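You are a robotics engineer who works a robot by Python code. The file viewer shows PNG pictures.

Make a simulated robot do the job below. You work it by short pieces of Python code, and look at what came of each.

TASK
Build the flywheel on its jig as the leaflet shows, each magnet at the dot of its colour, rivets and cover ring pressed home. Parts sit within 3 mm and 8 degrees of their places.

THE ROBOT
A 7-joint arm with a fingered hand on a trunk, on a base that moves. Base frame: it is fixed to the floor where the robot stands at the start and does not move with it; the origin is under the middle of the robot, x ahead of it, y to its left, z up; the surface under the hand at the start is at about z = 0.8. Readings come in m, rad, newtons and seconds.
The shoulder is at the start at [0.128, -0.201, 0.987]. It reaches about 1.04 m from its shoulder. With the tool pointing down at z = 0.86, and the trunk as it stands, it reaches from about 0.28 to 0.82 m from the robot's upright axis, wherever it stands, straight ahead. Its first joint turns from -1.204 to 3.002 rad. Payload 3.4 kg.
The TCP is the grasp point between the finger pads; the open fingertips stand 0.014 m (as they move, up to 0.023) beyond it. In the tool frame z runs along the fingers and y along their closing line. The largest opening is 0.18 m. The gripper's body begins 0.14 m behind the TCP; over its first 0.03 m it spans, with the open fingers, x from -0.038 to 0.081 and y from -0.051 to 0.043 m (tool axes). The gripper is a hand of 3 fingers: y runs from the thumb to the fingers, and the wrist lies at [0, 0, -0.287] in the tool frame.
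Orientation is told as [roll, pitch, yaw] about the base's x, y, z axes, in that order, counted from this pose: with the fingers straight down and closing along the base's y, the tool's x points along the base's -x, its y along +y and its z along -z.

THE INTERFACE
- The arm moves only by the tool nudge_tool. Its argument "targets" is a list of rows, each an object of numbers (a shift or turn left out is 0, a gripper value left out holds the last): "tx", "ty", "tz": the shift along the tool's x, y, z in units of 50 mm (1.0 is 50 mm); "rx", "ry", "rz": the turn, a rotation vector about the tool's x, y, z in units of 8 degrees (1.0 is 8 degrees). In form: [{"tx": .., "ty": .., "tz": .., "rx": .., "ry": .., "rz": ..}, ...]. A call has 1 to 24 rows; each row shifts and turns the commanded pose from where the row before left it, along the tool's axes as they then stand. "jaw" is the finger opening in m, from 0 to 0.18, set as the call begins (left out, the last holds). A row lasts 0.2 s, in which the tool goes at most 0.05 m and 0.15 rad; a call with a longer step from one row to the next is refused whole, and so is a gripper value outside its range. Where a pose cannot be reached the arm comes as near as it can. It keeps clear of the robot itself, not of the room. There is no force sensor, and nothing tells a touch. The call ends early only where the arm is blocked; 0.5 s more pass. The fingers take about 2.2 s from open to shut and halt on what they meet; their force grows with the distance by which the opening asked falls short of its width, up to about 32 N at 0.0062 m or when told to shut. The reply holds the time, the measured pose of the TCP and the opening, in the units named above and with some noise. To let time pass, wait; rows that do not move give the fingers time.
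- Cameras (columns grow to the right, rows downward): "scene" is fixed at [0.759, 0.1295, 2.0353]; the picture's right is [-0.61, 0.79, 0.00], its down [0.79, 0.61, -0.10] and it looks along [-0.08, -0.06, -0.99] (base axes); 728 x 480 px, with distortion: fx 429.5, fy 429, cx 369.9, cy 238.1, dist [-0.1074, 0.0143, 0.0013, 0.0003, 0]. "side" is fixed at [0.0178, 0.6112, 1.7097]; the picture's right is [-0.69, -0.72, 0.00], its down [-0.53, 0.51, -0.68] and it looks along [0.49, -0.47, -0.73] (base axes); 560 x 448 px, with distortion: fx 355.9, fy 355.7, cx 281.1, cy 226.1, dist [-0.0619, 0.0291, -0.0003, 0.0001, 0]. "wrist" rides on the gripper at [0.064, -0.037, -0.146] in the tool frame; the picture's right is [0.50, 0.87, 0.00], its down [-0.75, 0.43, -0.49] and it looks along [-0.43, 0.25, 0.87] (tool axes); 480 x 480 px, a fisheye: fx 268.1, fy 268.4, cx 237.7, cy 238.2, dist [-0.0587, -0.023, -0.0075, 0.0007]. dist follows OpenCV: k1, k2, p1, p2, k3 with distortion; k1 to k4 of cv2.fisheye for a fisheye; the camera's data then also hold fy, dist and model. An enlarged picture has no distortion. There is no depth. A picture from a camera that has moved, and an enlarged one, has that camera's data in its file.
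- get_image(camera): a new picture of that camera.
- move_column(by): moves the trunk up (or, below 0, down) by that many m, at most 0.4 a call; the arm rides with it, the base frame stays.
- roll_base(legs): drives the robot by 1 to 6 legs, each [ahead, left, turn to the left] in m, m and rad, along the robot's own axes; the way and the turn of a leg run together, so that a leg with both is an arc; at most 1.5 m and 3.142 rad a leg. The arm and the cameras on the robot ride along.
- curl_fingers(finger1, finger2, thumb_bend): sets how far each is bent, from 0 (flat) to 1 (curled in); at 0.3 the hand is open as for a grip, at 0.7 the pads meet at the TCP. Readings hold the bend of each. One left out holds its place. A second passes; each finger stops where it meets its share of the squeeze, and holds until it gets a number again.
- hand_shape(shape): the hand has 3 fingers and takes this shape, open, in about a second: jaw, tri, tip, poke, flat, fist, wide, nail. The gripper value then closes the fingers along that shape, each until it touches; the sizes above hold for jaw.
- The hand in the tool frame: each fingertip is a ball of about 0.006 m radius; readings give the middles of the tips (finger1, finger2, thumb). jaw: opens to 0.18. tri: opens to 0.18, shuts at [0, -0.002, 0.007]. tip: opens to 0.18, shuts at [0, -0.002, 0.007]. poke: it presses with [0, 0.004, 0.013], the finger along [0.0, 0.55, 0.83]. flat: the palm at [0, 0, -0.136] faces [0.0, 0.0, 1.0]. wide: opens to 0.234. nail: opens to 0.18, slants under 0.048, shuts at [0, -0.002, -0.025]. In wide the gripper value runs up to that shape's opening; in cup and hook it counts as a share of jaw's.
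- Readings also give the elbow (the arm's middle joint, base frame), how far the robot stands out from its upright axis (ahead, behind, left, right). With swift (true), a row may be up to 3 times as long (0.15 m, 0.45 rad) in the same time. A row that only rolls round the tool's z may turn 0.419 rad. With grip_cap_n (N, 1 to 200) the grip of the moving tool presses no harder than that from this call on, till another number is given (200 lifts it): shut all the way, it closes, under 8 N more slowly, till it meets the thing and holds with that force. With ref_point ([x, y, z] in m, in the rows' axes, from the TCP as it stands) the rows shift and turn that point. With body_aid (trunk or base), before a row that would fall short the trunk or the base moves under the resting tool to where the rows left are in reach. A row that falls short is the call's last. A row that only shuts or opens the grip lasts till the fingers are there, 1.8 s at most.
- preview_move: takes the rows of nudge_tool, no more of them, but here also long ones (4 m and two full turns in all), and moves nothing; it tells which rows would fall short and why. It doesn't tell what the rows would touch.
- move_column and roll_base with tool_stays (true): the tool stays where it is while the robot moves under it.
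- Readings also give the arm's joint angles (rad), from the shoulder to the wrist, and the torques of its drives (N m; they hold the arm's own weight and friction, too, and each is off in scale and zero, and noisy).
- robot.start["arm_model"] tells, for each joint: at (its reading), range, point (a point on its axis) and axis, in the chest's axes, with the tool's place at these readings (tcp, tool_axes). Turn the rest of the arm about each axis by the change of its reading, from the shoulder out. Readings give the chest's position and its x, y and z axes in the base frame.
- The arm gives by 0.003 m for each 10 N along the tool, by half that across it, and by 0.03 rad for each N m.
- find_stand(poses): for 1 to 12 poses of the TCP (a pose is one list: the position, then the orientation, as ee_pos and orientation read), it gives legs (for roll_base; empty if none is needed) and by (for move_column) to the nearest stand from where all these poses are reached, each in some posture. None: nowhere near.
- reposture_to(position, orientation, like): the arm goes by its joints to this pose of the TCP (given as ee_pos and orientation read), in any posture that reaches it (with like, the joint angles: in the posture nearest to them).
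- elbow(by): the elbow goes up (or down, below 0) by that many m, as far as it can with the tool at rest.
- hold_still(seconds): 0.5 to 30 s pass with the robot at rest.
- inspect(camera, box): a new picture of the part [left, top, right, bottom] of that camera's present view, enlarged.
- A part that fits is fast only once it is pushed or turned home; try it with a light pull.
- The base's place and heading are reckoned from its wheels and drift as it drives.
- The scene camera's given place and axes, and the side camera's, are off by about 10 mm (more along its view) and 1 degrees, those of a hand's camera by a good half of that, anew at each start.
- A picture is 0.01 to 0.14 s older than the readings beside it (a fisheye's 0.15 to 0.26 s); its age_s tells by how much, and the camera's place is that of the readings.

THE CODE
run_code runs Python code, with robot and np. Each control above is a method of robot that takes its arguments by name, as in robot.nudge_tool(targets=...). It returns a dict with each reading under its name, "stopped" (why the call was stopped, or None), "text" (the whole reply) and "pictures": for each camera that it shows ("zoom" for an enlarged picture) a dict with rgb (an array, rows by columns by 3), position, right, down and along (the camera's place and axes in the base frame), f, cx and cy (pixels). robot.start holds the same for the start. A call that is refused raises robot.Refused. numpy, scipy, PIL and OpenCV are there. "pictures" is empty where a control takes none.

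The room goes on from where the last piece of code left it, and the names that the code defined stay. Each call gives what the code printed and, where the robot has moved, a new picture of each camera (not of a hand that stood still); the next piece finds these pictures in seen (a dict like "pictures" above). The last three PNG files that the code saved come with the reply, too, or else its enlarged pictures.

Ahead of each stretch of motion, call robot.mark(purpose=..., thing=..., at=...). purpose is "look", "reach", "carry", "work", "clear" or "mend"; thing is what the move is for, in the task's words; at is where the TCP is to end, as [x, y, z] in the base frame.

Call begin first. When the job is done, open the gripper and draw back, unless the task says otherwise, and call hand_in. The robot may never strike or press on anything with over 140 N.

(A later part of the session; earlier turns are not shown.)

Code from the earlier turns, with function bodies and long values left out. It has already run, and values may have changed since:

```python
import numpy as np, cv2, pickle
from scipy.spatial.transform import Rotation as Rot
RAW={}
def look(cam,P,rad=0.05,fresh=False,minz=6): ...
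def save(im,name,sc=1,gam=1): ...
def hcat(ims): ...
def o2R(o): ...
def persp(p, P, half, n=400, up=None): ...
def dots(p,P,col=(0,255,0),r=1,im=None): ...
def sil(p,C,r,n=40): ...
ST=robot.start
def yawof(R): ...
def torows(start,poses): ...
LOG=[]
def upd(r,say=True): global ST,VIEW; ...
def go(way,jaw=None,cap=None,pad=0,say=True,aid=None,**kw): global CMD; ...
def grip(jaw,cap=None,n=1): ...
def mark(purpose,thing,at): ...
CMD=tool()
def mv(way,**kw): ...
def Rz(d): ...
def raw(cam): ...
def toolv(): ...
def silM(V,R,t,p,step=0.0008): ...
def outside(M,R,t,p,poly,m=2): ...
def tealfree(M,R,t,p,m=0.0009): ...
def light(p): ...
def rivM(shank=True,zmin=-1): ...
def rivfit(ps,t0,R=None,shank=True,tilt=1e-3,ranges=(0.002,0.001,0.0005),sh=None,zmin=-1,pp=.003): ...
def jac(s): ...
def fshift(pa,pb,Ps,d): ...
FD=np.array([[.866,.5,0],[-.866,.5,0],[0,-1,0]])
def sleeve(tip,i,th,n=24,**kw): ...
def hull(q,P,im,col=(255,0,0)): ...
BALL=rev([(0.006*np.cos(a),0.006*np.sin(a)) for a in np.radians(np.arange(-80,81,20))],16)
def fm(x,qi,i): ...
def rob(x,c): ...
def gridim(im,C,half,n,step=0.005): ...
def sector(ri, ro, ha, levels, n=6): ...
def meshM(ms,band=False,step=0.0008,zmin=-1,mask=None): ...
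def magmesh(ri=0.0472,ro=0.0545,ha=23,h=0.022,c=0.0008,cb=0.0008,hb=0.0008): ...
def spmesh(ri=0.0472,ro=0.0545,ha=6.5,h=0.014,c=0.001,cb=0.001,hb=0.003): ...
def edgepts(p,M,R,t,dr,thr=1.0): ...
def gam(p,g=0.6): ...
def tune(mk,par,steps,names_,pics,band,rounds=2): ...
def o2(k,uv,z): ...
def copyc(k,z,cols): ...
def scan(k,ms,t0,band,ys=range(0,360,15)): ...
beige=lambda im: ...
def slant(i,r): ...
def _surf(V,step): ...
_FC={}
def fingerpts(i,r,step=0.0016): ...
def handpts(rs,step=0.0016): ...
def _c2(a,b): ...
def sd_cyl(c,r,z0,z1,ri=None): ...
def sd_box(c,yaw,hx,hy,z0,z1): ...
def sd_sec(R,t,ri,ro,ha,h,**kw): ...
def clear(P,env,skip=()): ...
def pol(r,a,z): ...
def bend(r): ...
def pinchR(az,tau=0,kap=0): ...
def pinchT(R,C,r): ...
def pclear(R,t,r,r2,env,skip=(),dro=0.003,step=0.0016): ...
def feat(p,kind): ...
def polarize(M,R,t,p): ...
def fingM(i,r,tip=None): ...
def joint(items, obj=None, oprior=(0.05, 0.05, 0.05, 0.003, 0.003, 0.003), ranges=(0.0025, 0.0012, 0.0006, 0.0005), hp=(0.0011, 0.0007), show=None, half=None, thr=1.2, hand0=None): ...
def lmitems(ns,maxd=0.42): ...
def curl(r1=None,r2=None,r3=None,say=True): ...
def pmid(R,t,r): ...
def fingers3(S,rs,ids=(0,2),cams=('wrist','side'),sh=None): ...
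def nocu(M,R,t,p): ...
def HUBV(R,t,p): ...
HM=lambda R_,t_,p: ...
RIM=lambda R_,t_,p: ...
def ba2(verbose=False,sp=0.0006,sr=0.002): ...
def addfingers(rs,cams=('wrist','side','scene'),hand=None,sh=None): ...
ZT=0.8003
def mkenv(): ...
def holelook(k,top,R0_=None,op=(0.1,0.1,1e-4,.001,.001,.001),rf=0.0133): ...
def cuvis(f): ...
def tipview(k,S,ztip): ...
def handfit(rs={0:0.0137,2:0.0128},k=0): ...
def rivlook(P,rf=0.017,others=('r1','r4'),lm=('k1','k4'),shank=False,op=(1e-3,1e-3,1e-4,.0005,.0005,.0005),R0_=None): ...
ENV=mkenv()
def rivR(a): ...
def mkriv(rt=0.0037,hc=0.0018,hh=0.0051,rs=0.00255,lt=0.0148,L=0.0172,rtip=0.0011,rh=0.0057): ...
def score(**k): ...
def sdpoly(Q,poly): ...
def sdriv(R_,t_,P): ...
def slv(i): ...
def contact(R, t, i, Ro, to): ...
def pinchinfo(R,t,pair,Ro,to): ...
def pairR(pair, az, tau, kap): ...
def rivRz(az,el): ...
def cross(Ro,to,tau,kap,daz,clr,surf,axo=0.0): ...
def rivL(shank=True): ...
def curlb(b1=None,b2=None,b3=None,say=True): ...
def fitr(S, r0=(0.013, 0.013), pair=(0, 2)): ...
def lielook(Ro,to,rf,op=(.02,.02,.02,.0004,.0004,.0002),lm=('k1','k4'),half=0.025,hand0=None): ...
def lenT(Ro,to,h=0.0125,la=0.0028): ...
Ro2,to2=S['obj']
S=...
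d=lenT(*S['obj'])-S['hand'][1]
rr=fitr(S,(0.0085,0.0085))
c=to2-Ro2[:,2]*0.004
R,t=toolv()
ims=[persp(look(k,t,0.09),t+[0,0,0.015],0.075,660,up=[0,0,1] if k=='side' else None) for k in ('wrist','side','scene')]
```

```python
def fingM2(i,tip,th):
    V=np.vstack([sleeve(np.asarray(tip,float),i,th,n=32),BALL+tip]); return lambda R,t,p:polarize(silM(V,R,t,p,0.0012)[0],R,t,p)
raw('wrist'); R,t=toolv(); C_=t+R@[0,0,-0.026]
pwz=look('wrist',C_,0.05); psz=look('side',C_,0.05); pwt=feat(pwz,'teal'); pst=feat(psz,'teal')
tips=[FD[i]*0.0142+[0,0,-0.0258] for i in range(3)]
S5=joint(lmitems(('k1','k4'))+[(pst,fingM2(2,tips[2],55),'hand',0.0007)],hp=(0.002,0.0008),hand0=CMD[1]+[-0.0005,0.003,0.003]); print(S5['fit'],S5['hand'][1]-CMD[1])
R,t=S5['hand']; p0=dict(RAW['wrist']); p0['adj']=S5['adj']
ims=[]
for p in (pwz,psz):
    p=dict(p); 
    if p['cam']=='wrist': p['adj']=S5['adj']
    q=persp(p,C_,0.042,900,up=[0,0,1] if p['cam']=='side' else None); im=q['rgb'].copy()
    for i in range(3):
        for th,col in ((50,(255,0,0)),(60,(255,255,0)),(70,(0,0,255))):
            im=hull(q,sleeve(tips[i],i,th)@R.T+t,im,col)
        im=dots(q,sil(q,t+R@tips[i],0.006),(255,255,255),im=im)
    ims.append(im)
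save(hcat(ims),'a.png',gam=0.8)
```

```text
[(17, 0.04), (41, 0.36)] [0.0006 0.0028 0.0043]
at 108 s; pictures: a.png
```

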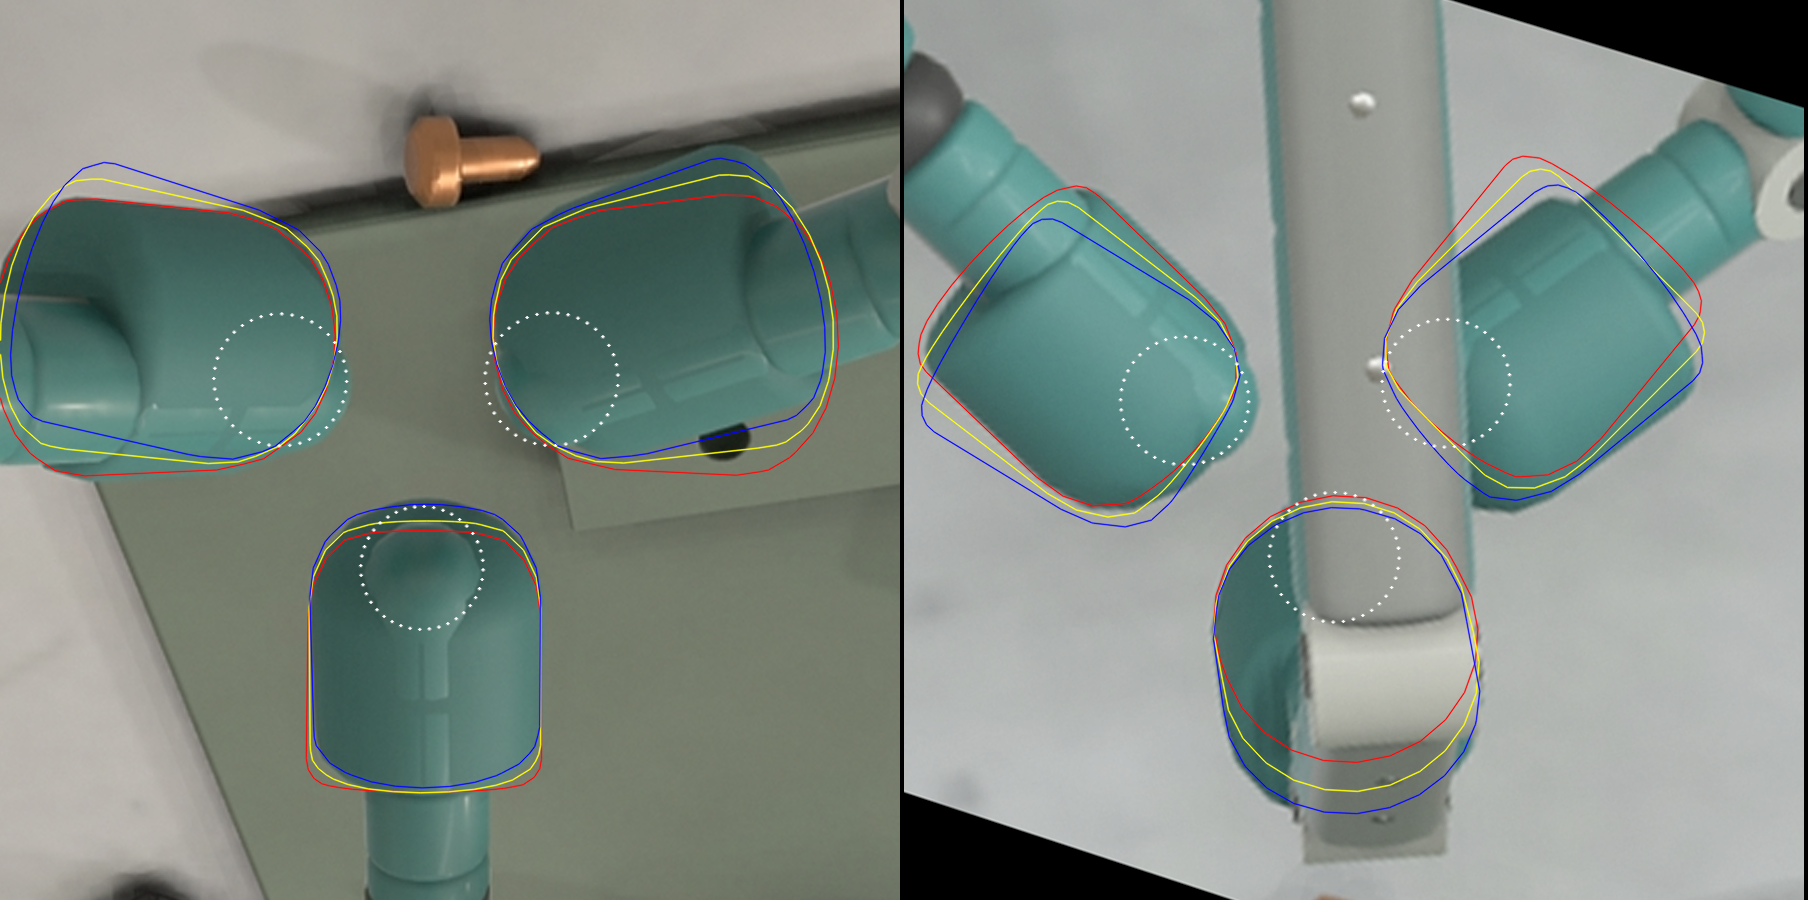

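```python
for s,c in LOG:
    if 40<s['clock']<62:
        R,t=o2R(s['orientation']),np.array(s['ee_pos']); tp=np.array(s['fingertips'])@R.T+t
        print('%.1f'%s['clock'],'cmd',np.round(c[1]*1000,1),'err',np.round((t-c[1])*1000,1),'w',s['gripper_width'],'tipz',np.round(tp[:,2]*1000,1),'r',np.round(np.hypot(*np.array(s['fingertips'])[:,:2].T)*1000,1),'tz',np.round(np.array(s['fingertips'])[:,2]*1000,1),'tq',s['joint torques'][:4],s.get('stopped'))
```

```text
42.0 cmd [630.4 241.6 859.8] err [-1.9  1.4  3.3] w 0.0233 tipz [855.6 855.6 857.2] r [18.6 18.2 18.3] tz [7.4 7.6 5.9] tq [24.92, 0.71, 9.55, -0.57] None
43.0 cmd [630.5 243.7 828.4] err [-0.7  0.3  5.4] w 0.0238 tipz [827.5 826.1 827.9] r [18.1 18.2 18.3] tz [6.4 7.6 5.9] tq [22.41, -1.26, 8.04, -0.42] None
43.3 cmd [629.3 242.7 825.4] err [0.4 1.1 8. ] w 0.0242 tipz [827.1 825.7 827.5] r [18.1 18.2 18.3] tz [6.4 7.6 5.9] tq [20.55, 0.54, 6.25, 0.31] None
44.4 cmd [630.8 242.6 854.9] err [-0.3 -0.5  3.3] w 0.021 tipz [850.2 850.6 850.1] r [19.2 18.2 17.8] tz [8.  7.6 8.1] tq [25.62, 0.25, 9.7, -1.35] None
45.8 cmd [630.8 242.6 854.9] err [-0.2 -0.5  3.4] w 0.0148 tipz [851.2 846.8 851.2] r [16.9 41.3 17.3] tz [ 7.1 11.4  7.1] tq [24.76, 0.41, 9.66, -0.7] None
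48.5 cmd [628.  236.1 846.1] err [-1.1  1.   3.8] w 0.0148 tipz [842.6 844.1 842.5] r [16.9 74.  17.3] tz [7.1 8.1 7.1] tq [24.08, 0.49, 9.58, -0.5] None
49.7 cmd [626.4 235.4 830.2] err [-0.2 -0.6  3.6] w 0.0148 tipz [826.5 828.2 826.4] r [16.9 77.3 17.3] tz [7.1 8.  7.1] tq [24.76, 0.07, 9.56, -0.17] None
50.7 cmd [626.4 235.4 830.2] err [-0.7 -0.3  3.9] w 0.0125 tipz [825.7 827.6 825.8] r [17.5 78.4 14.9] tz [8.2 8.9 8.1] tq [24.64, 0.25, 9.3, -1.09] None
51.8 cmd [626.7 235.6 832. ] err [-0.8 -0.5  2.2] w 0.0125 tipz [825.7 827.3 825.9] r [17.5 79.6 14.9] tz [8.2 9.6 8.1] tq [26.81, 0.48, 10.54, -1.86] None
53.3 cmd [626.7 235.6 832. ] err [-0.4  1.9  3.1] w 0.016 tipz [828.5 828.5 828.1] r [18.7 83.9 18.1] tz [6.4 9.1 6.7] tq [24.43, -0.13, 9.65, -0.61] None
54.3 cmd [627.  235.8 831. ] err [-0.8  1.7  4.1] w 0.016 tipz [828.5 831.1 828.1] r [18.7 96.  18.1] tz [6.4 6.9 6.7] tq [25.07, -0.42, 9.57, -0.28] None
55.2 cmd [627.  235.8 831. ] err [-0.8  1.7  4.1] w 0.0087 tipz [828.  831.5 828.3] r [14.3 96.6 13.1] tz [6.9 6.5 6.6] tq [24.78, -0.2, 9.86, -0.6] None
56.7 cmd [627.  235.8 861. ] err [ 0.  -1.1  2.5] w 0.0087 tipz [856.4 859.9 856.7] r [14.3 96.6 13.1] tz [6.9 6.5 6.6] tq [25.63, 0.52, 9.99, -1.24] None
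59.2 cmd [514.8 -15.4 870.7] err [-2.9  0.1  2.3] w 0.0087 tipz [865.9 869.7 866.2] r [14.3 96.6 13.1] tz [6.9 6.5 6.6] tq [18.67, -1.4, 8.78, 0.25] None
60.3 cmd [514.7 -16.6 855.2] err [-1.4  1.7  3.6] w 0.0087 tipz [851.7 855.7 851.9] r [14.3 96.6 13.1] tz [6.9 6.5 6.6] tq [18.95, -2.13, 8.51, -0.89] None
61.0 cmd [515.2 -15.9 851.2] err [-0.9  0.3  4.8] w 0.0087 tipz [848.9 852.9 849.1] r [14.3 96.6 13.1] tz [6.9 6.5 6.6] tq [18.91, -1.84, 8.62, -0.76] None
61.5 cmd [515.2 -15.9 851.2] err [-0.8  0.4  4.7] w 0.0087 tipz [848.8 852.8 849. ] r [14.3 96.6 13.1] tz [6.9 6.5 6.6] tq [19.96, -1.55, 9.38, 0.46] None
at 108 s; pictures: none, as the robot has not moved
```

```python
for s,c in LOG:
    if 42.5<s['clock']<56 or 68.5<s['clock']<70.5:
        R,t=o2R(s['orientation']),np.array(s['ee_pos'])+[0.0007,0.0,-0.0013]; ft=np.array(s['fingertips']); o=[]
        for i in range(3):
            r_=np.hypot(*ft[i,:2]); tip=FD[i]*r_+[0,0,0.007]
            b=ENV['rack']((R@tip+t)[None])[0]-0.006; sl=ENV['rack'](_surf(sleeve(tip,i,slant(i,r_),n=24),0.001)@R.T+t).min()
            o.append('ball %.1f slv %.1f'%(b*1000,sl*1000))
        print('%.1f'%s['clock'],'yaw %.0f'%yawof(R),'errz %.1f'%((s['ee_pos'][2]-c[1][2])*1000),'tq',s['joint torques'][0],o)
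```

```text
43.0 yaw 149 errz 5.4 tq 22.41 ['ball 0.5 slv -2.4', 'ball 1.8 slv 3.9', 'ball 0.4 slv -2.1']
43.3 yaw 149 errz 8.0 tq 20.55 ['ball 0.1 slv -2.5', 'ball 1.5 slv 3.6', 'ball 0.0 slv -2.5']
44.4 yaw 149 errz 3.3 tq 25.62 ['ball 24.9 slv 20.2', 'ball 25.0 slv 22.4', 'ball 24.8 slv 21.9']
45.8 yaw 149 errz 3.4 tq 24.76 ['ball 24.9 slv 20.0', 'ball 34.7 slv 37.0', 'ball 24.9 slv 22.0']
48.5 yaw -140 errz 3.8 tq 24.08 ['ball 16.5 slv 14.4', 'ball 21.6 slv 23.7', 'ball 16.2 slv 14.3']
49.7 yaw -141 errz 3.6 tq 24.76 ['ball 0.9 slv 1.9', 'ball 13.6 slv 15.4', 'ball 0.3 slv -0.3']
50.7 yaw -140 errz 3.9 tq 24.64 ['ball 1.2 slv 2.1', 'ball 14.6 slv 16.5', 'ball 0.5 slv -0.5']
51.8 yaw -140 errz 2.2 tq 26.81 ['ball 1.3 slv 2.3', 'ball 15.8 slv 17.7', 'ball 0.6 slv -0.6']
53.3 yaw -141 errz 3.1 tq 24.43 ['ball 2.9 slv 4.0', 'ball 17.9 slv 19.6', 'ball 1.7 slv 1.0']
54.3 yaw -141 errz 4.1 tq 25.07 ['ball 2.8 slv 3.9', 'ball 29.2 slv 30.6', 'ball 1.7 slv 1.0']
55.2 yaw -141 errz 4.1 tq 24.78 ['ball 1.5 slv 0.7', 'ball 29.8 slv 31.2', 'ball 1.5 slv -0.4']
69.2 yaw -137 errz 3.6 tq 24.12 ['ball 2.5 slv 2.5', 'ball 8.3 slv 8.1', 'ball 2.7 slv 2.4']
70.1 yaw -137 errz 3.7 tq 25.04 ['ball 2.2 slv -0.2', 'ball 8.3 slv 8.2', 'ball 2.1 slv 0.7']
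at 108 s; pictures: none, as the robot has not moved
```

```python
raw('wrist'); c=np.array([0.686,0.356,0.805]); sh=[]
pw=look('wrist',c,0.03); pd=look('side',c,0.03)
items=[(feat(pw,'cu'),rivL(),'obj'),(feat(pd,'cu'),rivL(),'obj')]+lmitems(('k1','k4'))
S=joint(items,(rivRz(64,18.4),np.array([0.6875,0.362,0.8074])),oprior=(.05,.05,.1,.003,.003,.00015),show=sh,hp=(0.002,0.0008),half=0.02,ranges=(0.004,0.002,0.001,0.0005),hand0=CMD[1]+[0,0.003,0.0035])
Ro,to=S['obj']; print(S['fit'],to,np.degrees(np.arctan2(Ro[1,2],Ro[0,2])),np.degrees(np.arcsin(Ro[2,2])),S['hand'][1]-CMD[1])
save(hcat(sh[:2]),'a.png',gam=0.8)
HB=to-Ro[:,2]*0.0035; print('band centre',HB,'to mat',ENV['mat'](np.array([[HB[0],HB[1],0.803]])), 'tip to mat',ENV['mat'](np.array([(to-Ro[:,2]*0.0172)])))
```

```text
[(113, 0.15), (111, 0.12), (16, 0.05)] [0.6831 0.3634 0.807 ] 69.96639810486221 18.037017770441764 [-0.0007  0.0032  0.0027]
band centre [0.682  0.3603 0.8059] to mat [0.0055] tip to mat [0.0023]
at 108 s; pictures: a.png
```

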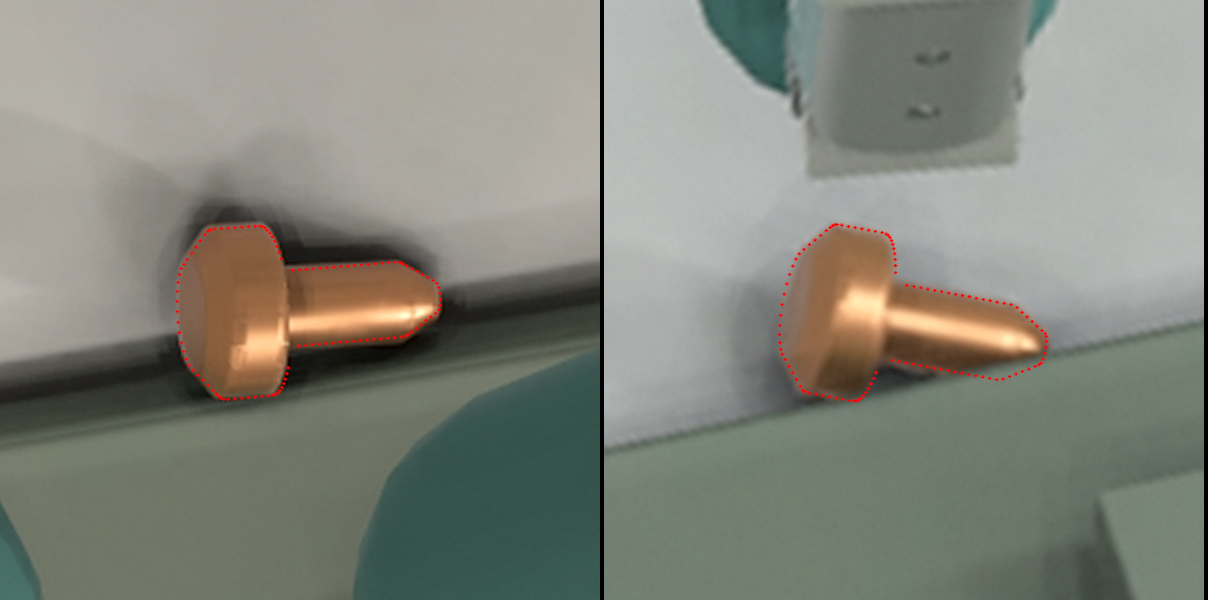

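```python
def fingerpts0(i,r,step=0.0012):
    key=('b',i,round(r*4000),step)
    if key not in _FC:
        tip=FD[i]*r+[0,0,0.007]; th=slant(i,r); o=FD[i]; z=np.array([0,0,1.]); up=lambda d:o*np.sin(np.radians(d))-z*np.cos(np.radians(d))
        j1=tip+up(th)*(0.035 if i<2 else 0.033); j2=j1+up(th*0.55-9 if i<2 else th-3)*0.045; B=BALL*1.3
        _FC[key]=np.vstack([_surf(BALL+tip,step*0.7),_surf(np.vstack([BALL+tip,BALL*1.1+j1]),step),_surf(np.vstack([B+j1,B*1.15+j2]),step*3)])
    return _FC[key]
def hand0(rs): return np.vstack([fingerpts0(i,r) for i,r in enumerate(rs) if r is not None])
def clr(P,env,n=4): 
    d=sorted((round(float(f(P).min())*1000,1),k) for k,f in env.items()); return d[:n]
E2=dict(ENV); E2['riv']=lambda P:sdriv(Ro,to,P)[0]
hz=Ro[:,2]*[1,1,0]; hz/=np.linalg.norm(hz); lat=np.array([hz[1],-hz[0],0])
for az in (250,235,225):
    R=pinchR(az,2); B1=np.array([HB[0],HB[1],ZT+0.0123])-hz*0.002-lat*0.0125; t=B1-R@(FD[0]*0.0175+[0,0,0.007])
    print(az,t,clr(hand0([0.0175,0.096,0.0175])@R.T+t,E2),'| sleeves',clr(handpts([0.0175,0.096,0.0175])@R.T+t,E2,3))
R=pinchR(235,2); t=B1-R@(FD[0]*0.0175+[0,0,0.007]); r=robot.preview_move(targets=torows(CMD,[(R,t),(pinchR(205,2),t+[0.015,-0.006,-0.006])])); print(r['text'])
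```

```text
250 [0.6867 0.3655 0.8199] [(0.7, 'mat'), (2.5, 'riv'), (3.0, 'rack'), (6.4, 'table')] | sleeves [(-4.8, 'mat'), (-3.6, 'rack'), (0.9, 'table')]
235 [0.6868 0.361  0.8199] [(0.7, 'mat'), (2.6, 'riv'), (5.0, 'rack'), (6.4, 'table')] | sleeves [(-4.8, 'mat'), (-1.6, 'rack'), (0.9, 'table')]
225 [0.6863 0.358  0.8199] [(0.7, 'mat'), (2.5, 'riv'), (6.4, 'table'), (6.5, 'rack')] | sleeves [(-4.8, 'mat'), (0.1, 'rack'), (0.9, 'table')]
every row is in reach
fingertips at the last pose, as now bent (base frame): [[0.689, 0.364, 0.843], [0.713, 0.362, 0.844], [0.699, 0.342, 0.844]]
at 108 s; pictures: scene, wrist, side
```

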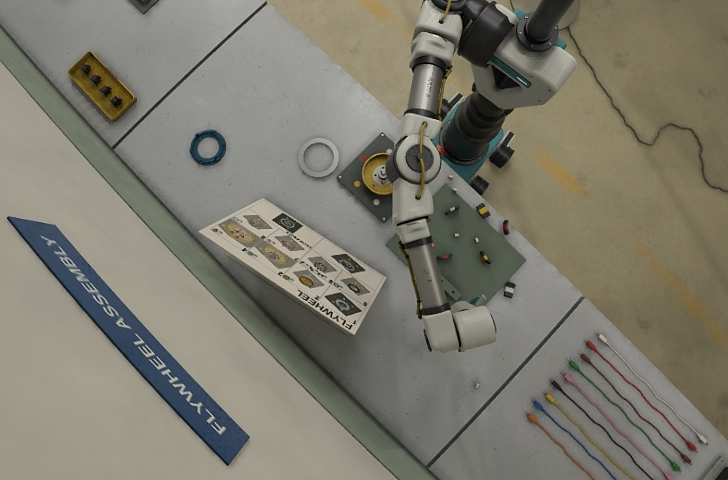

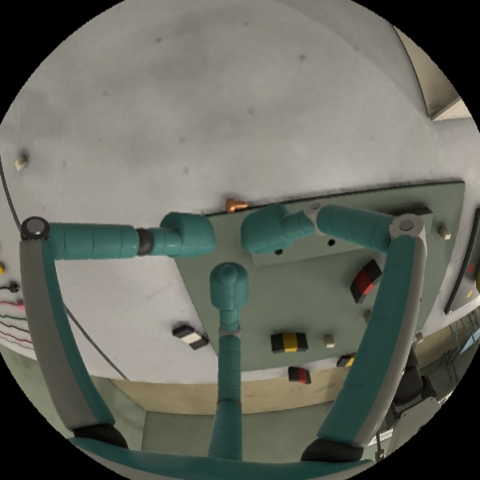

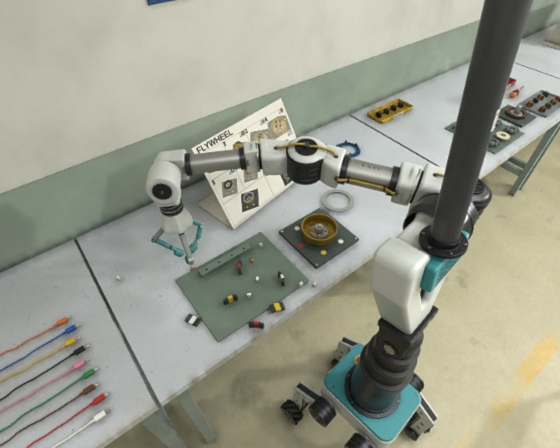

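```python
RG=pinchR(228,2); TG=B1-RG@(FD[0]*0.0175+[0,0,0.007]); mark('mend','rivet',TG)
curlb(0.655,0.3,0.655)
BP=np.array([0.0,0.003,0.0028]); BR=np.array([0.0,-0.005,-0.002])
mv([(np.array([TG[0],TG[1],0.848]),RG),(TG+[0,0,0.008],RG,0.4)],rnd=0.008,pad=3)
rr=fitr(S,(0.0175,0.0175)); print(rr)
S=lielook(Ro,to,(rr[0][0]/1000,rr[1][0]/1000),op=(.02,.02,.02,.0003,.0003,.0002),hand0=CMD[1]+BP); print((TG-S['hand'][1])*1000, ST['joint torques'])
```

```text
t=109.9 pos [0.6843 0.3567 0.8505] yaw 133.88 | err mm [-1.   0.3  4.6] mrad [-2.3 -4.5  0.2] w 0.0002 stop None
   q [1.773, -0.367, -1.726, 0.567, -1.346, 1.55, 0.161] tips [[2.1, 1.7, -13.8], [-20.7, 11.7, -13.2], [0.0, -7.3, -14.0]] bend [0.74, 0.65, 0.55]
t=114.6 pos [0.6858 0.358  0.8301] yaw 18.12 | err mm [-0.7  2.1  5. ] mrad [-4. -4.  0.] w 0.0155 stop None
   q [1.785, -0.314, -1.792, 0.717, -1.347, 1.433, 2.265] tips [[15.2, 9.5, 6.8], [-71.0, 40.2, 8.7], [0.1, -17.2, 8.1]] bend [0.65, 0.36, 0.66]
[(np.float64(17.89), np.float64(0.3)), (np.float64(17.21), np.float64(0.58))]
[(102, 0.1), (0, None), (67, 0.13), (40, 0.23), (30, 0.11)] [ 1.   0.2 -1.5  1.2  1.1 -1. ]
top [0.6833 0.363  0.807 ] az 69.8 el 17.6 bias [0.001  0.0027 0.0032] [-3.5 -2.9 -0.4]
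[-0.9767  0.3195 -8.3668] [25.5, 0.08, 7.15, -1.35, 0.85, 0.12, 0.06]
at 115 s; pictures: scene, wrist, side, a.png
```

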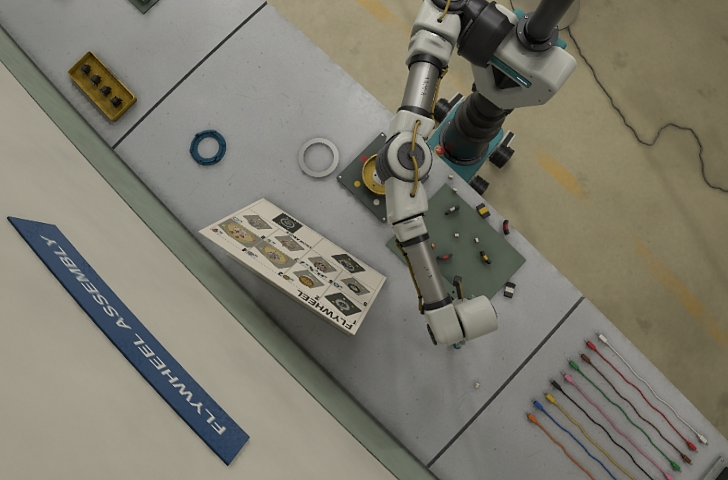

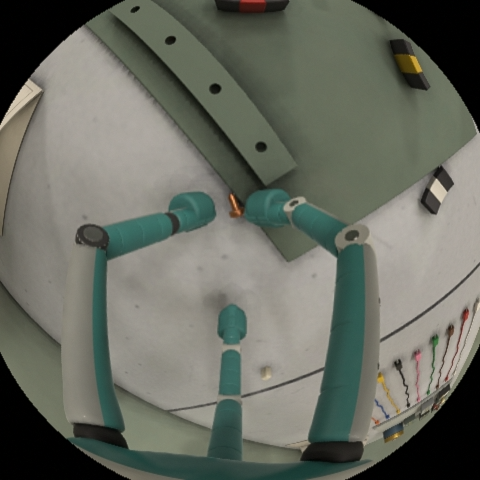

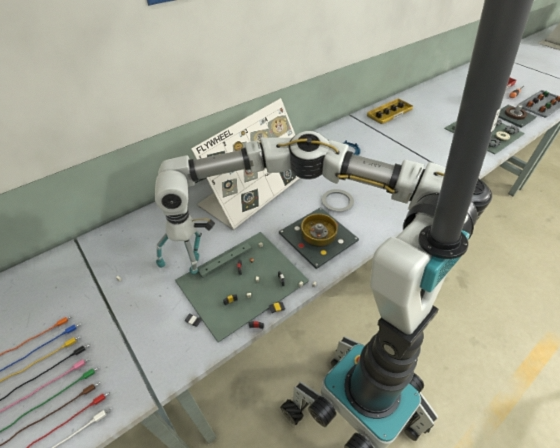

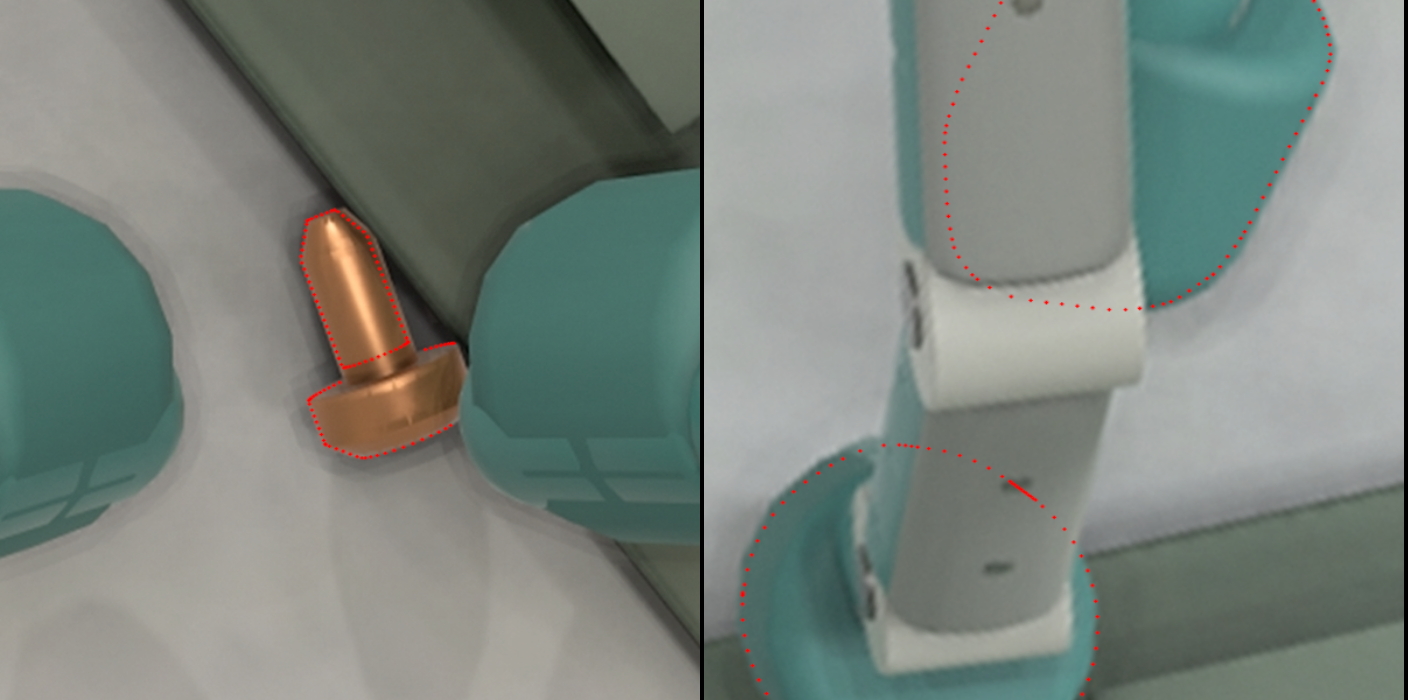

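```python
go([(CMD[1]+[-0.001,0.0003,-0.0080],CMD[0],0.12)],pad=3)
print(ST['joint torques'])
rr=fitr(S,(0.0175,0.0175)); print(rr)
S=lielook(Ro,to,(rr[0][0]/1000,rr[1][0]/1000),op=(.02,.02,.02,.0003,.0003,.0002),hand0=CMD[1]+BP); print((TG-S['hand'][1])*1000)
R,t=S['hand']; print(clr(hand0([0.0179,0.09,0.0172])@R.T+t,E2),'| sleeves',clr(handpts([0.0179,0.09,0.0172])@R.T+t,E2,3))
```

```text
t=115.7 pos [0.6842 0.3569 0.8224] yaw 18.12 | err mm [-1.3  0.7  5.3] mrad [-4. -4.  0.] w 0.0155 stop None
   q [1.775, -0.312, -1.798, 0.721, -1.353, 1.424, 2.269] tips [[15.2, 9.5, 6.8], [-82.7, 47.8, 8.0], [0.1, -17.2, 8.1]] bend [0.65, 0.3, 0.66]
[24.62, -0.45, 6.9, -1.71, 0.79, 0.0, 0.1]
[(np.float64(17.84), np.float64(0.25)), (np.float64(17.23), np.float64(0.59))]
[(110, 0.13), (26, 0.04), (68, 0.19), (40, 0.32), (30, 0.13)] [ 2.1 -0.4  1.8  1.8  2.  -1.3]
top [0.6833 0.3634 0.8065] az 70.2 el 16.8 bias [0.0009 0.0024 0.0035] [-3.  -3.2  2.3]
[ 0.1122  0.3467 -0.7046]
[(1.4, 'mat'), (3.3, 'riv'), (5.8, 'rack'), (7.1, 'table')] | sleeves [(-4.0, 'mat'), (-0.8, 'rack'), (1.7, 'table')]
at 116 s; pictures: scene, wrist, side, a.png
```

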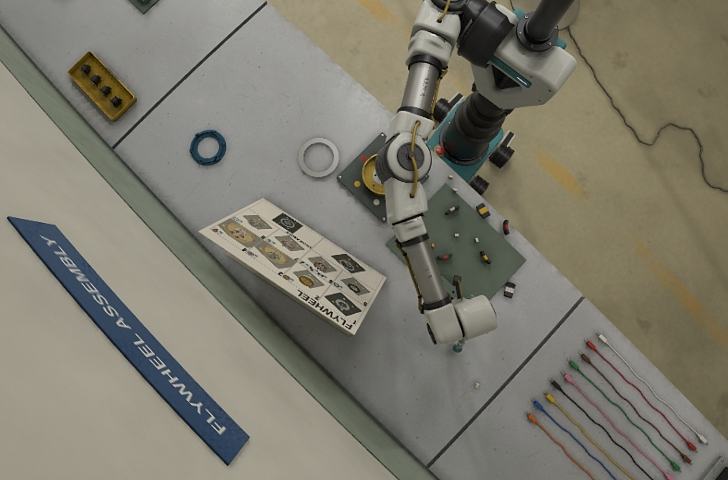

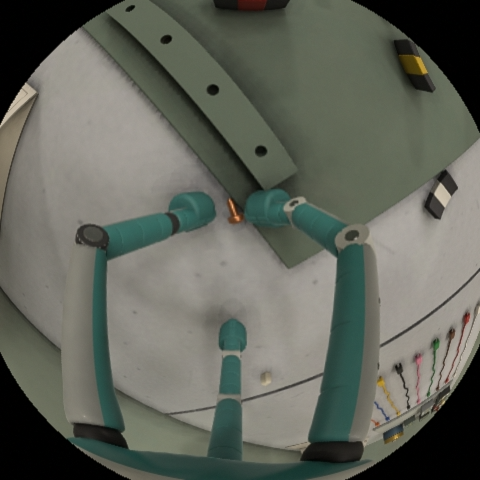

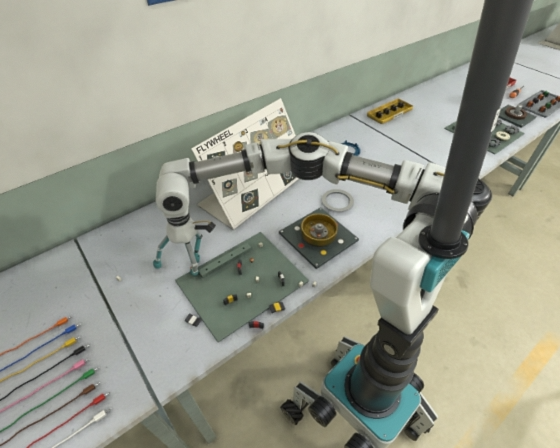

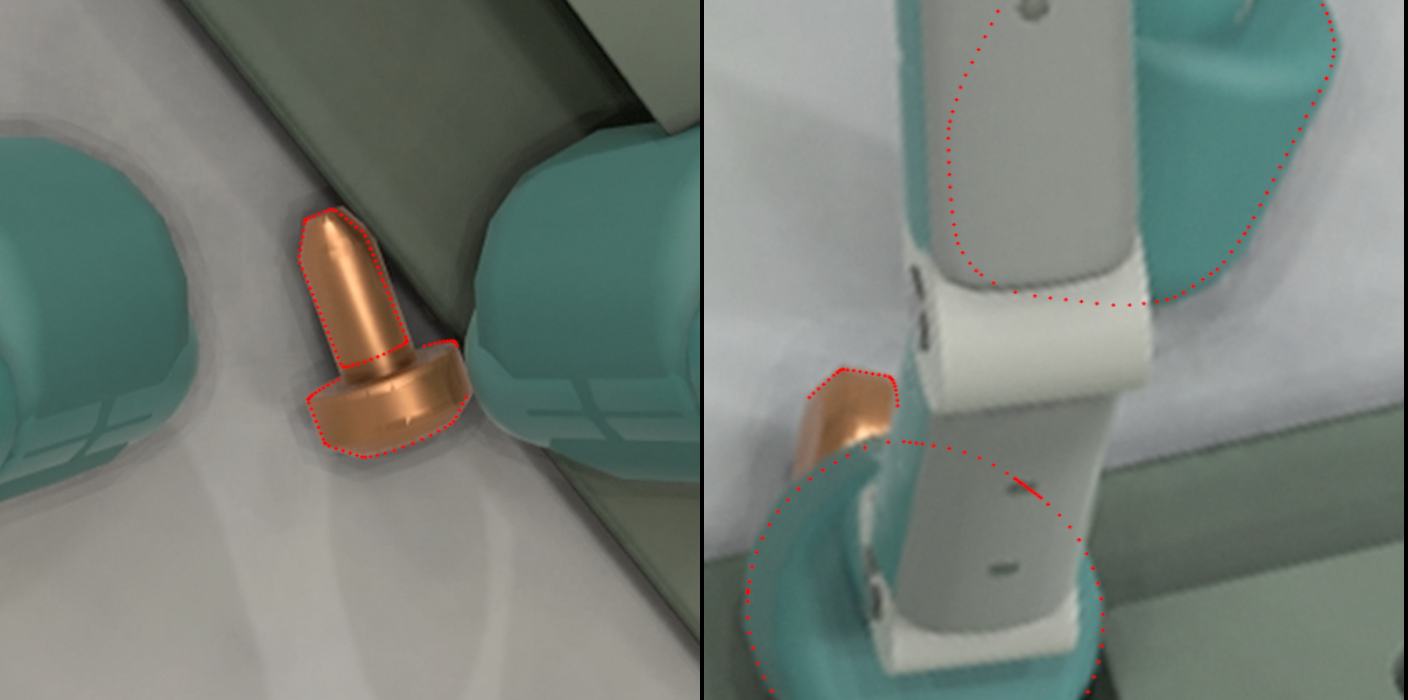

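```python
R,t=S['hand']; BP=t-CMD[1]; BR=Rot.from_matrix(R@CMD[0].T).as_rotvec()
f1=FD[0]*0.0178+[0,0,0.007]; Bn=t+R@f1; AP=np.array([to[0],to[1],0])-hz*0.0215
print(Bn, (Bn-AP)@hz,(Bn-AP)@lat)
way=[]
for k,a in enumerate((0,12,24,36,48)):
    v=Rz(-a)@(hz*0.0165-lat*0.0125); B=AP+v+[0,0,Bn[2]-0.0007]; Rk=pinchR(228-a*18/48,2); way.append((B-Rk@f1,Rk,0.08))
mv(way[1:],rnd=0.002,pad=3)
Rn=rivRz(30,18.4); tn=AP+Rn[:,2]*[1,1,0]/np.cos(np.radians(18.4))*0.0215+[0,0,to[2]]
rr=fitr(S,(0.0178,0.0172)); print(rr)
S=lielook(Rn,tn,(rr[0][0]/1000,rr[1][0]/1000),op=(.03,.03,.2,.003,.003,.0002),hand0=CMD[1]+BP)
```

```text
[0.6691 0.3623 0.8133] 0.015665726078745397 -0.01277847527512474
t=122.9 pos [0.6997 0.3504 0.8218] yaw -0.10 | err mm [-1.   0.8  5.4] mrad [ 2.6 -2.   0.7] w 0.0162 stop None
   q [1.772, -0.312, -1.81, 0.681, -1.347, 1.419, 2.55] tips [[15.9, 8.7, 7.4], [-82.7, 47.8, 8.0], [0.1, -17.2, 8.1]] bend [0.65, 0.3, 0.66]
[(np.float64(18.93), np.float64(-0.24)), (np.float64(17.2), np.float64(0.54))]
[(73, 0.13), (8, 0.41), (69, 0.13), (86, 0.28), (30, 0.09)] [ 1.4  1.2 -1.1  1.9  1.6 -1.4]
top [0.6948 0.3554 0.8069] az 28.4 el 20.3 bias [0.001  0.0018 0.0036] [ 4.  -0.6 -0.6]
at 123 s; pictures: scene, wrist, side, a.png
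```

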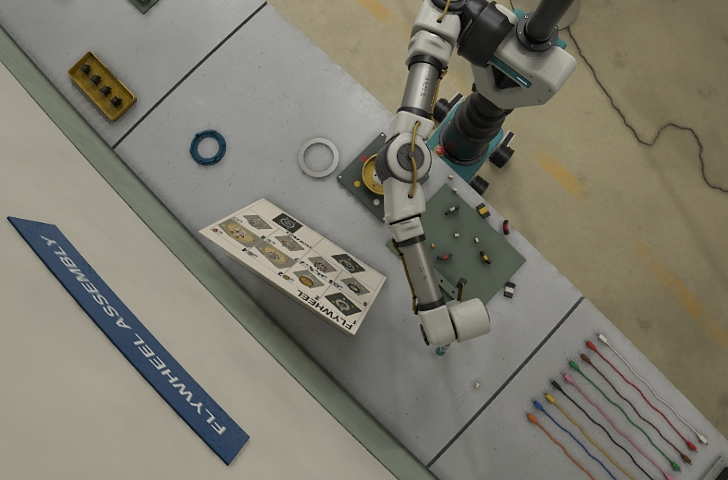

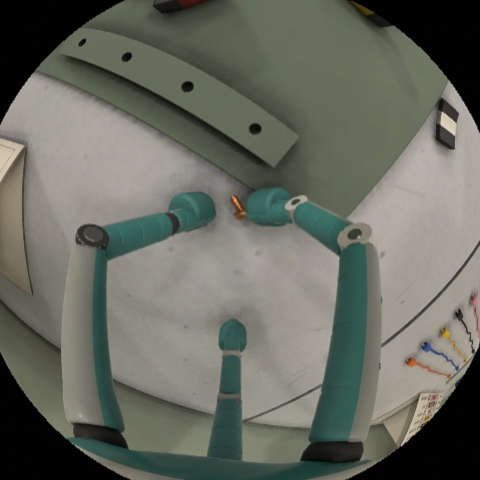

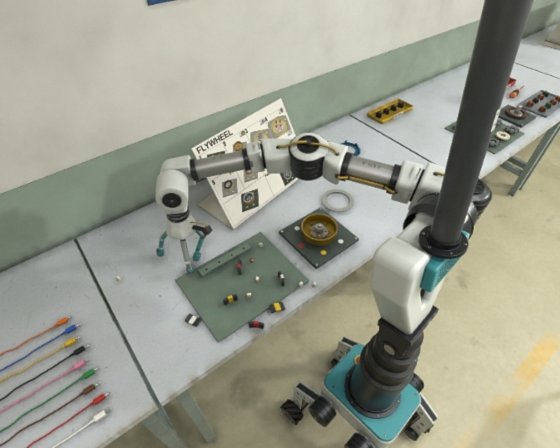

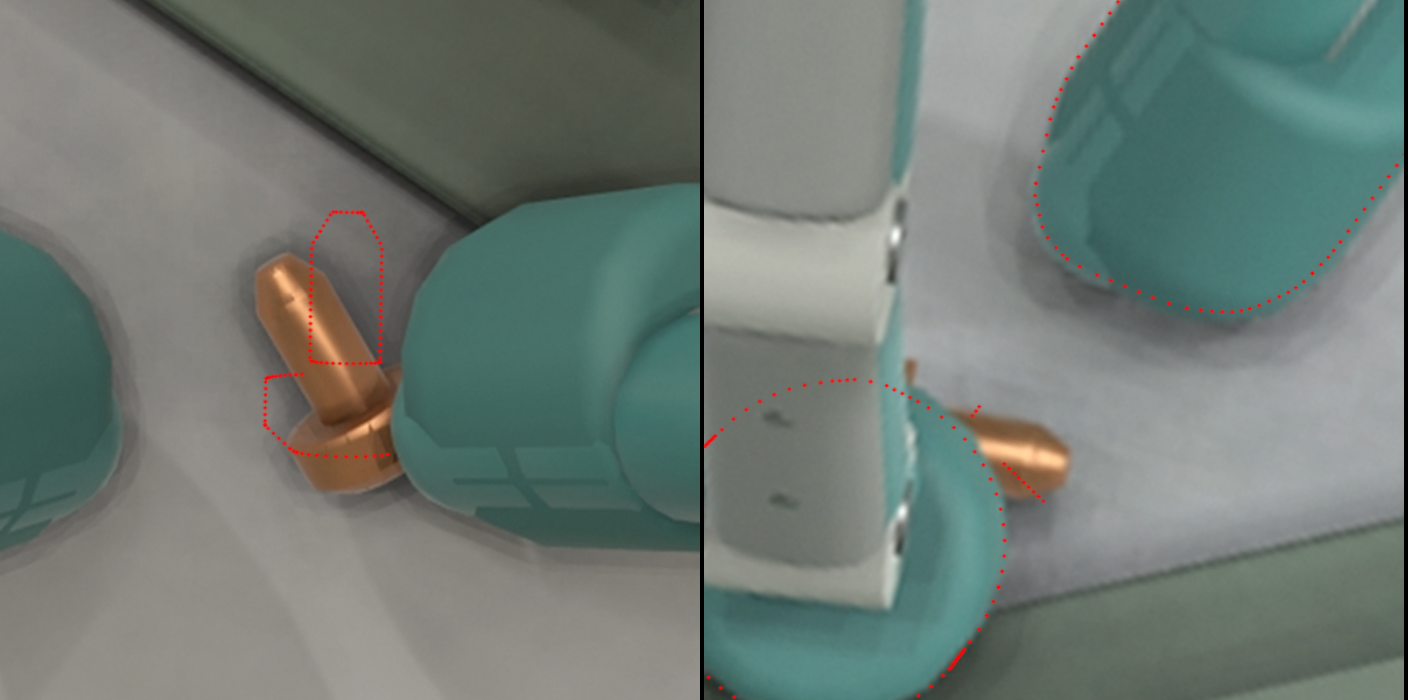

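```python
pw0=dict(RAW['wrist']); pw0['adj']=S['adj']
Rn=rivRz(58,18.4); tn=np.array([0.6945,0.3598,0.8070])
S=lielook(Rn,tn,(rr[0][0]/1000,rr[1][0]/1000),op=(.03,.03,.2,.003,.003,.0002),hand0=CMD[1]+BP)
Ro,to=S['obj']; R,t=S['hand']; HB=to-Ro[:,2]*0.0035; hz=Ro[:,2]*[1,1,0]; hz/=np.linalg.norm(hz); lat=np.array([hz[1],-hz[0],0])
for i,r_ in ((0,rr[0][0]/1000),(2,rr[1][0]/1000)):
    B=t+R@(FD[i]*r_+[0,0,0.007]); print(i,np.round([(B-HB)@hz,(B-HB)@lat,B[2]-ZT],4),sdriv(Ro,to,B[None])[0]-0.006)
print(ENV['mat'](np.array([[HB[0],HB[1],0.803]])),ST['joint torques'])
```

```text
[(87, 0.1), (36, 0.09), (67, 0.11), (75, 0.35), (30, 0.1)] [ 1.1 -0.7 -0.9  1.9  1.6 -1.1]
top [0.6943 0.3591 0.8071] az 61.8 el 13.4 bias [0.001  0.0018 0.004 ] [ 3.7 -2.4 -0.4]
0 [ 0.001  -0.0087  0.0128] [-0.0011]
2 [-0.0148  0.0183  0.0127] [0.0123]
[0.0166] [25.48, 0.75, 6.41, -0.86, 0.72, 0.17, 0.08]
at 123 s; pictures: a.png
```

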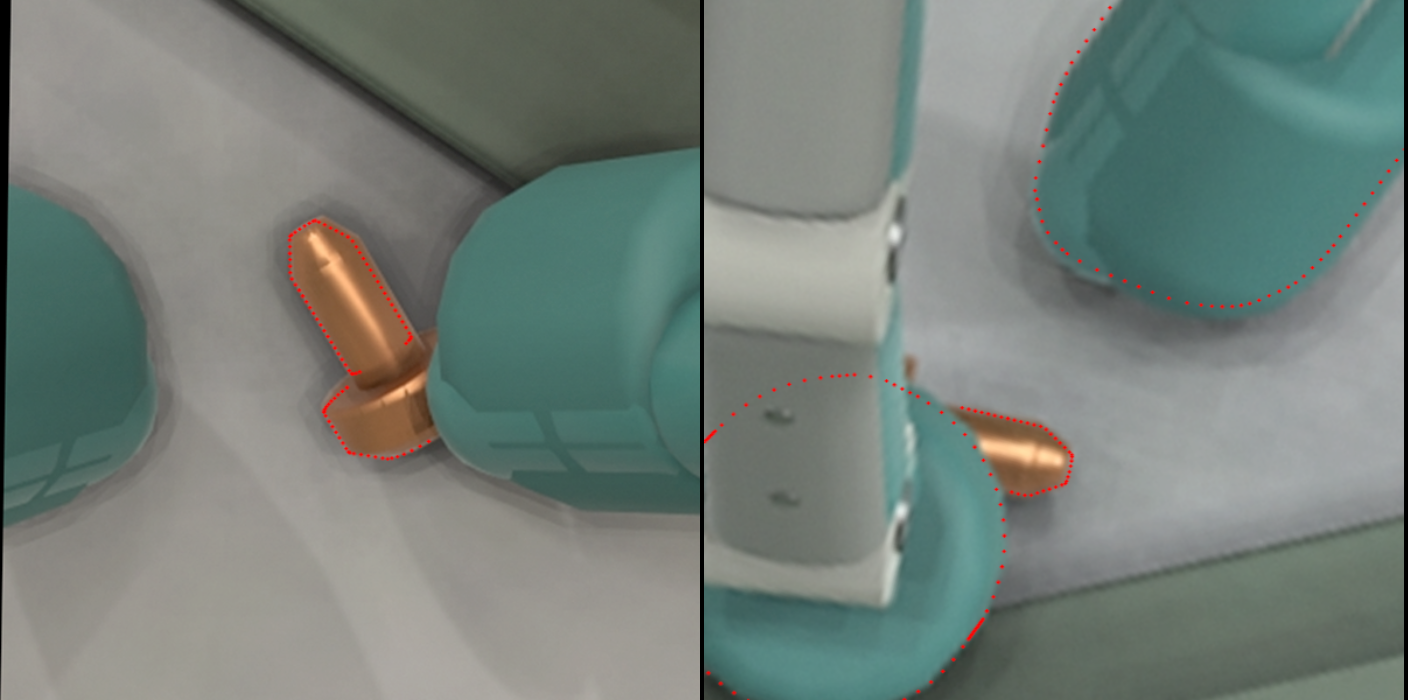

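```python
BP=t-CMD[1]; BR=Rot.from_matrix(R@CMD[0].T).as_rotvec()
p1=CMD[1]+lat*0.007; Rk=pinchR(242,2); HBn=HB+lat*0.0068
tk=pinchT(Rk,np.array([HBn[0],HBn[1],ZT+0.0135])-hz*0.001,0.0135)
B=Rot.from_rotvec(-BR).as_matrix()
go([(p1,CMD[0],0.15)],say=False)
go([(p1-lat*0.003+[0,0,0.001],CMD[0],0.3),(tk-BP,B@Rk,0.8)],rnd=0.002,pad=3)
rr=fitr(S,(0.0178,0.0172)); print(rr)
S=lielook(rivRz(61,18.4),to+lat*0.0068,(rr[0][0]/1000,rr[1][0]/1000),op=(.03,.03,.2,.003,.003,.0002),hand0=CMD[1]+BP)
```

```text
t=126.3 pos [0.7004 0.3572 0.8222] yaw 31.75 | err mm [0.1 1.2 5.1] mrad [-2.5 -4.8 -4.8] w 0.0154 stop None
   q [1.758, -0.339, -1.791, 0.628, -1.356, 1.438, 1.97] tips [[15.9, 8.9, 8.0], [-82.7, 47.8, 8.0], [0.1, -17.2, 8.1]] bend [0.65, 0.3, 0.66]
[(np.float64(18.17), np.float64(-0.07)), (np.float64(17.16), np.float64(0.57))]
[(119, 0.11), (33, 0.05), (79, 0.15), (48, 0.35), (30, 0.08)] [ 1.6  0.1  0.8  1.5  1.7 -1.5]
top [0.7    0.3538 0.8065] az 59.2 el 17.5 bias [0.0015 0.0025 0.0035] [-1.7 -4.2 -4.3]
at 126 s; pictures: scene, wrist, side, a.png
```

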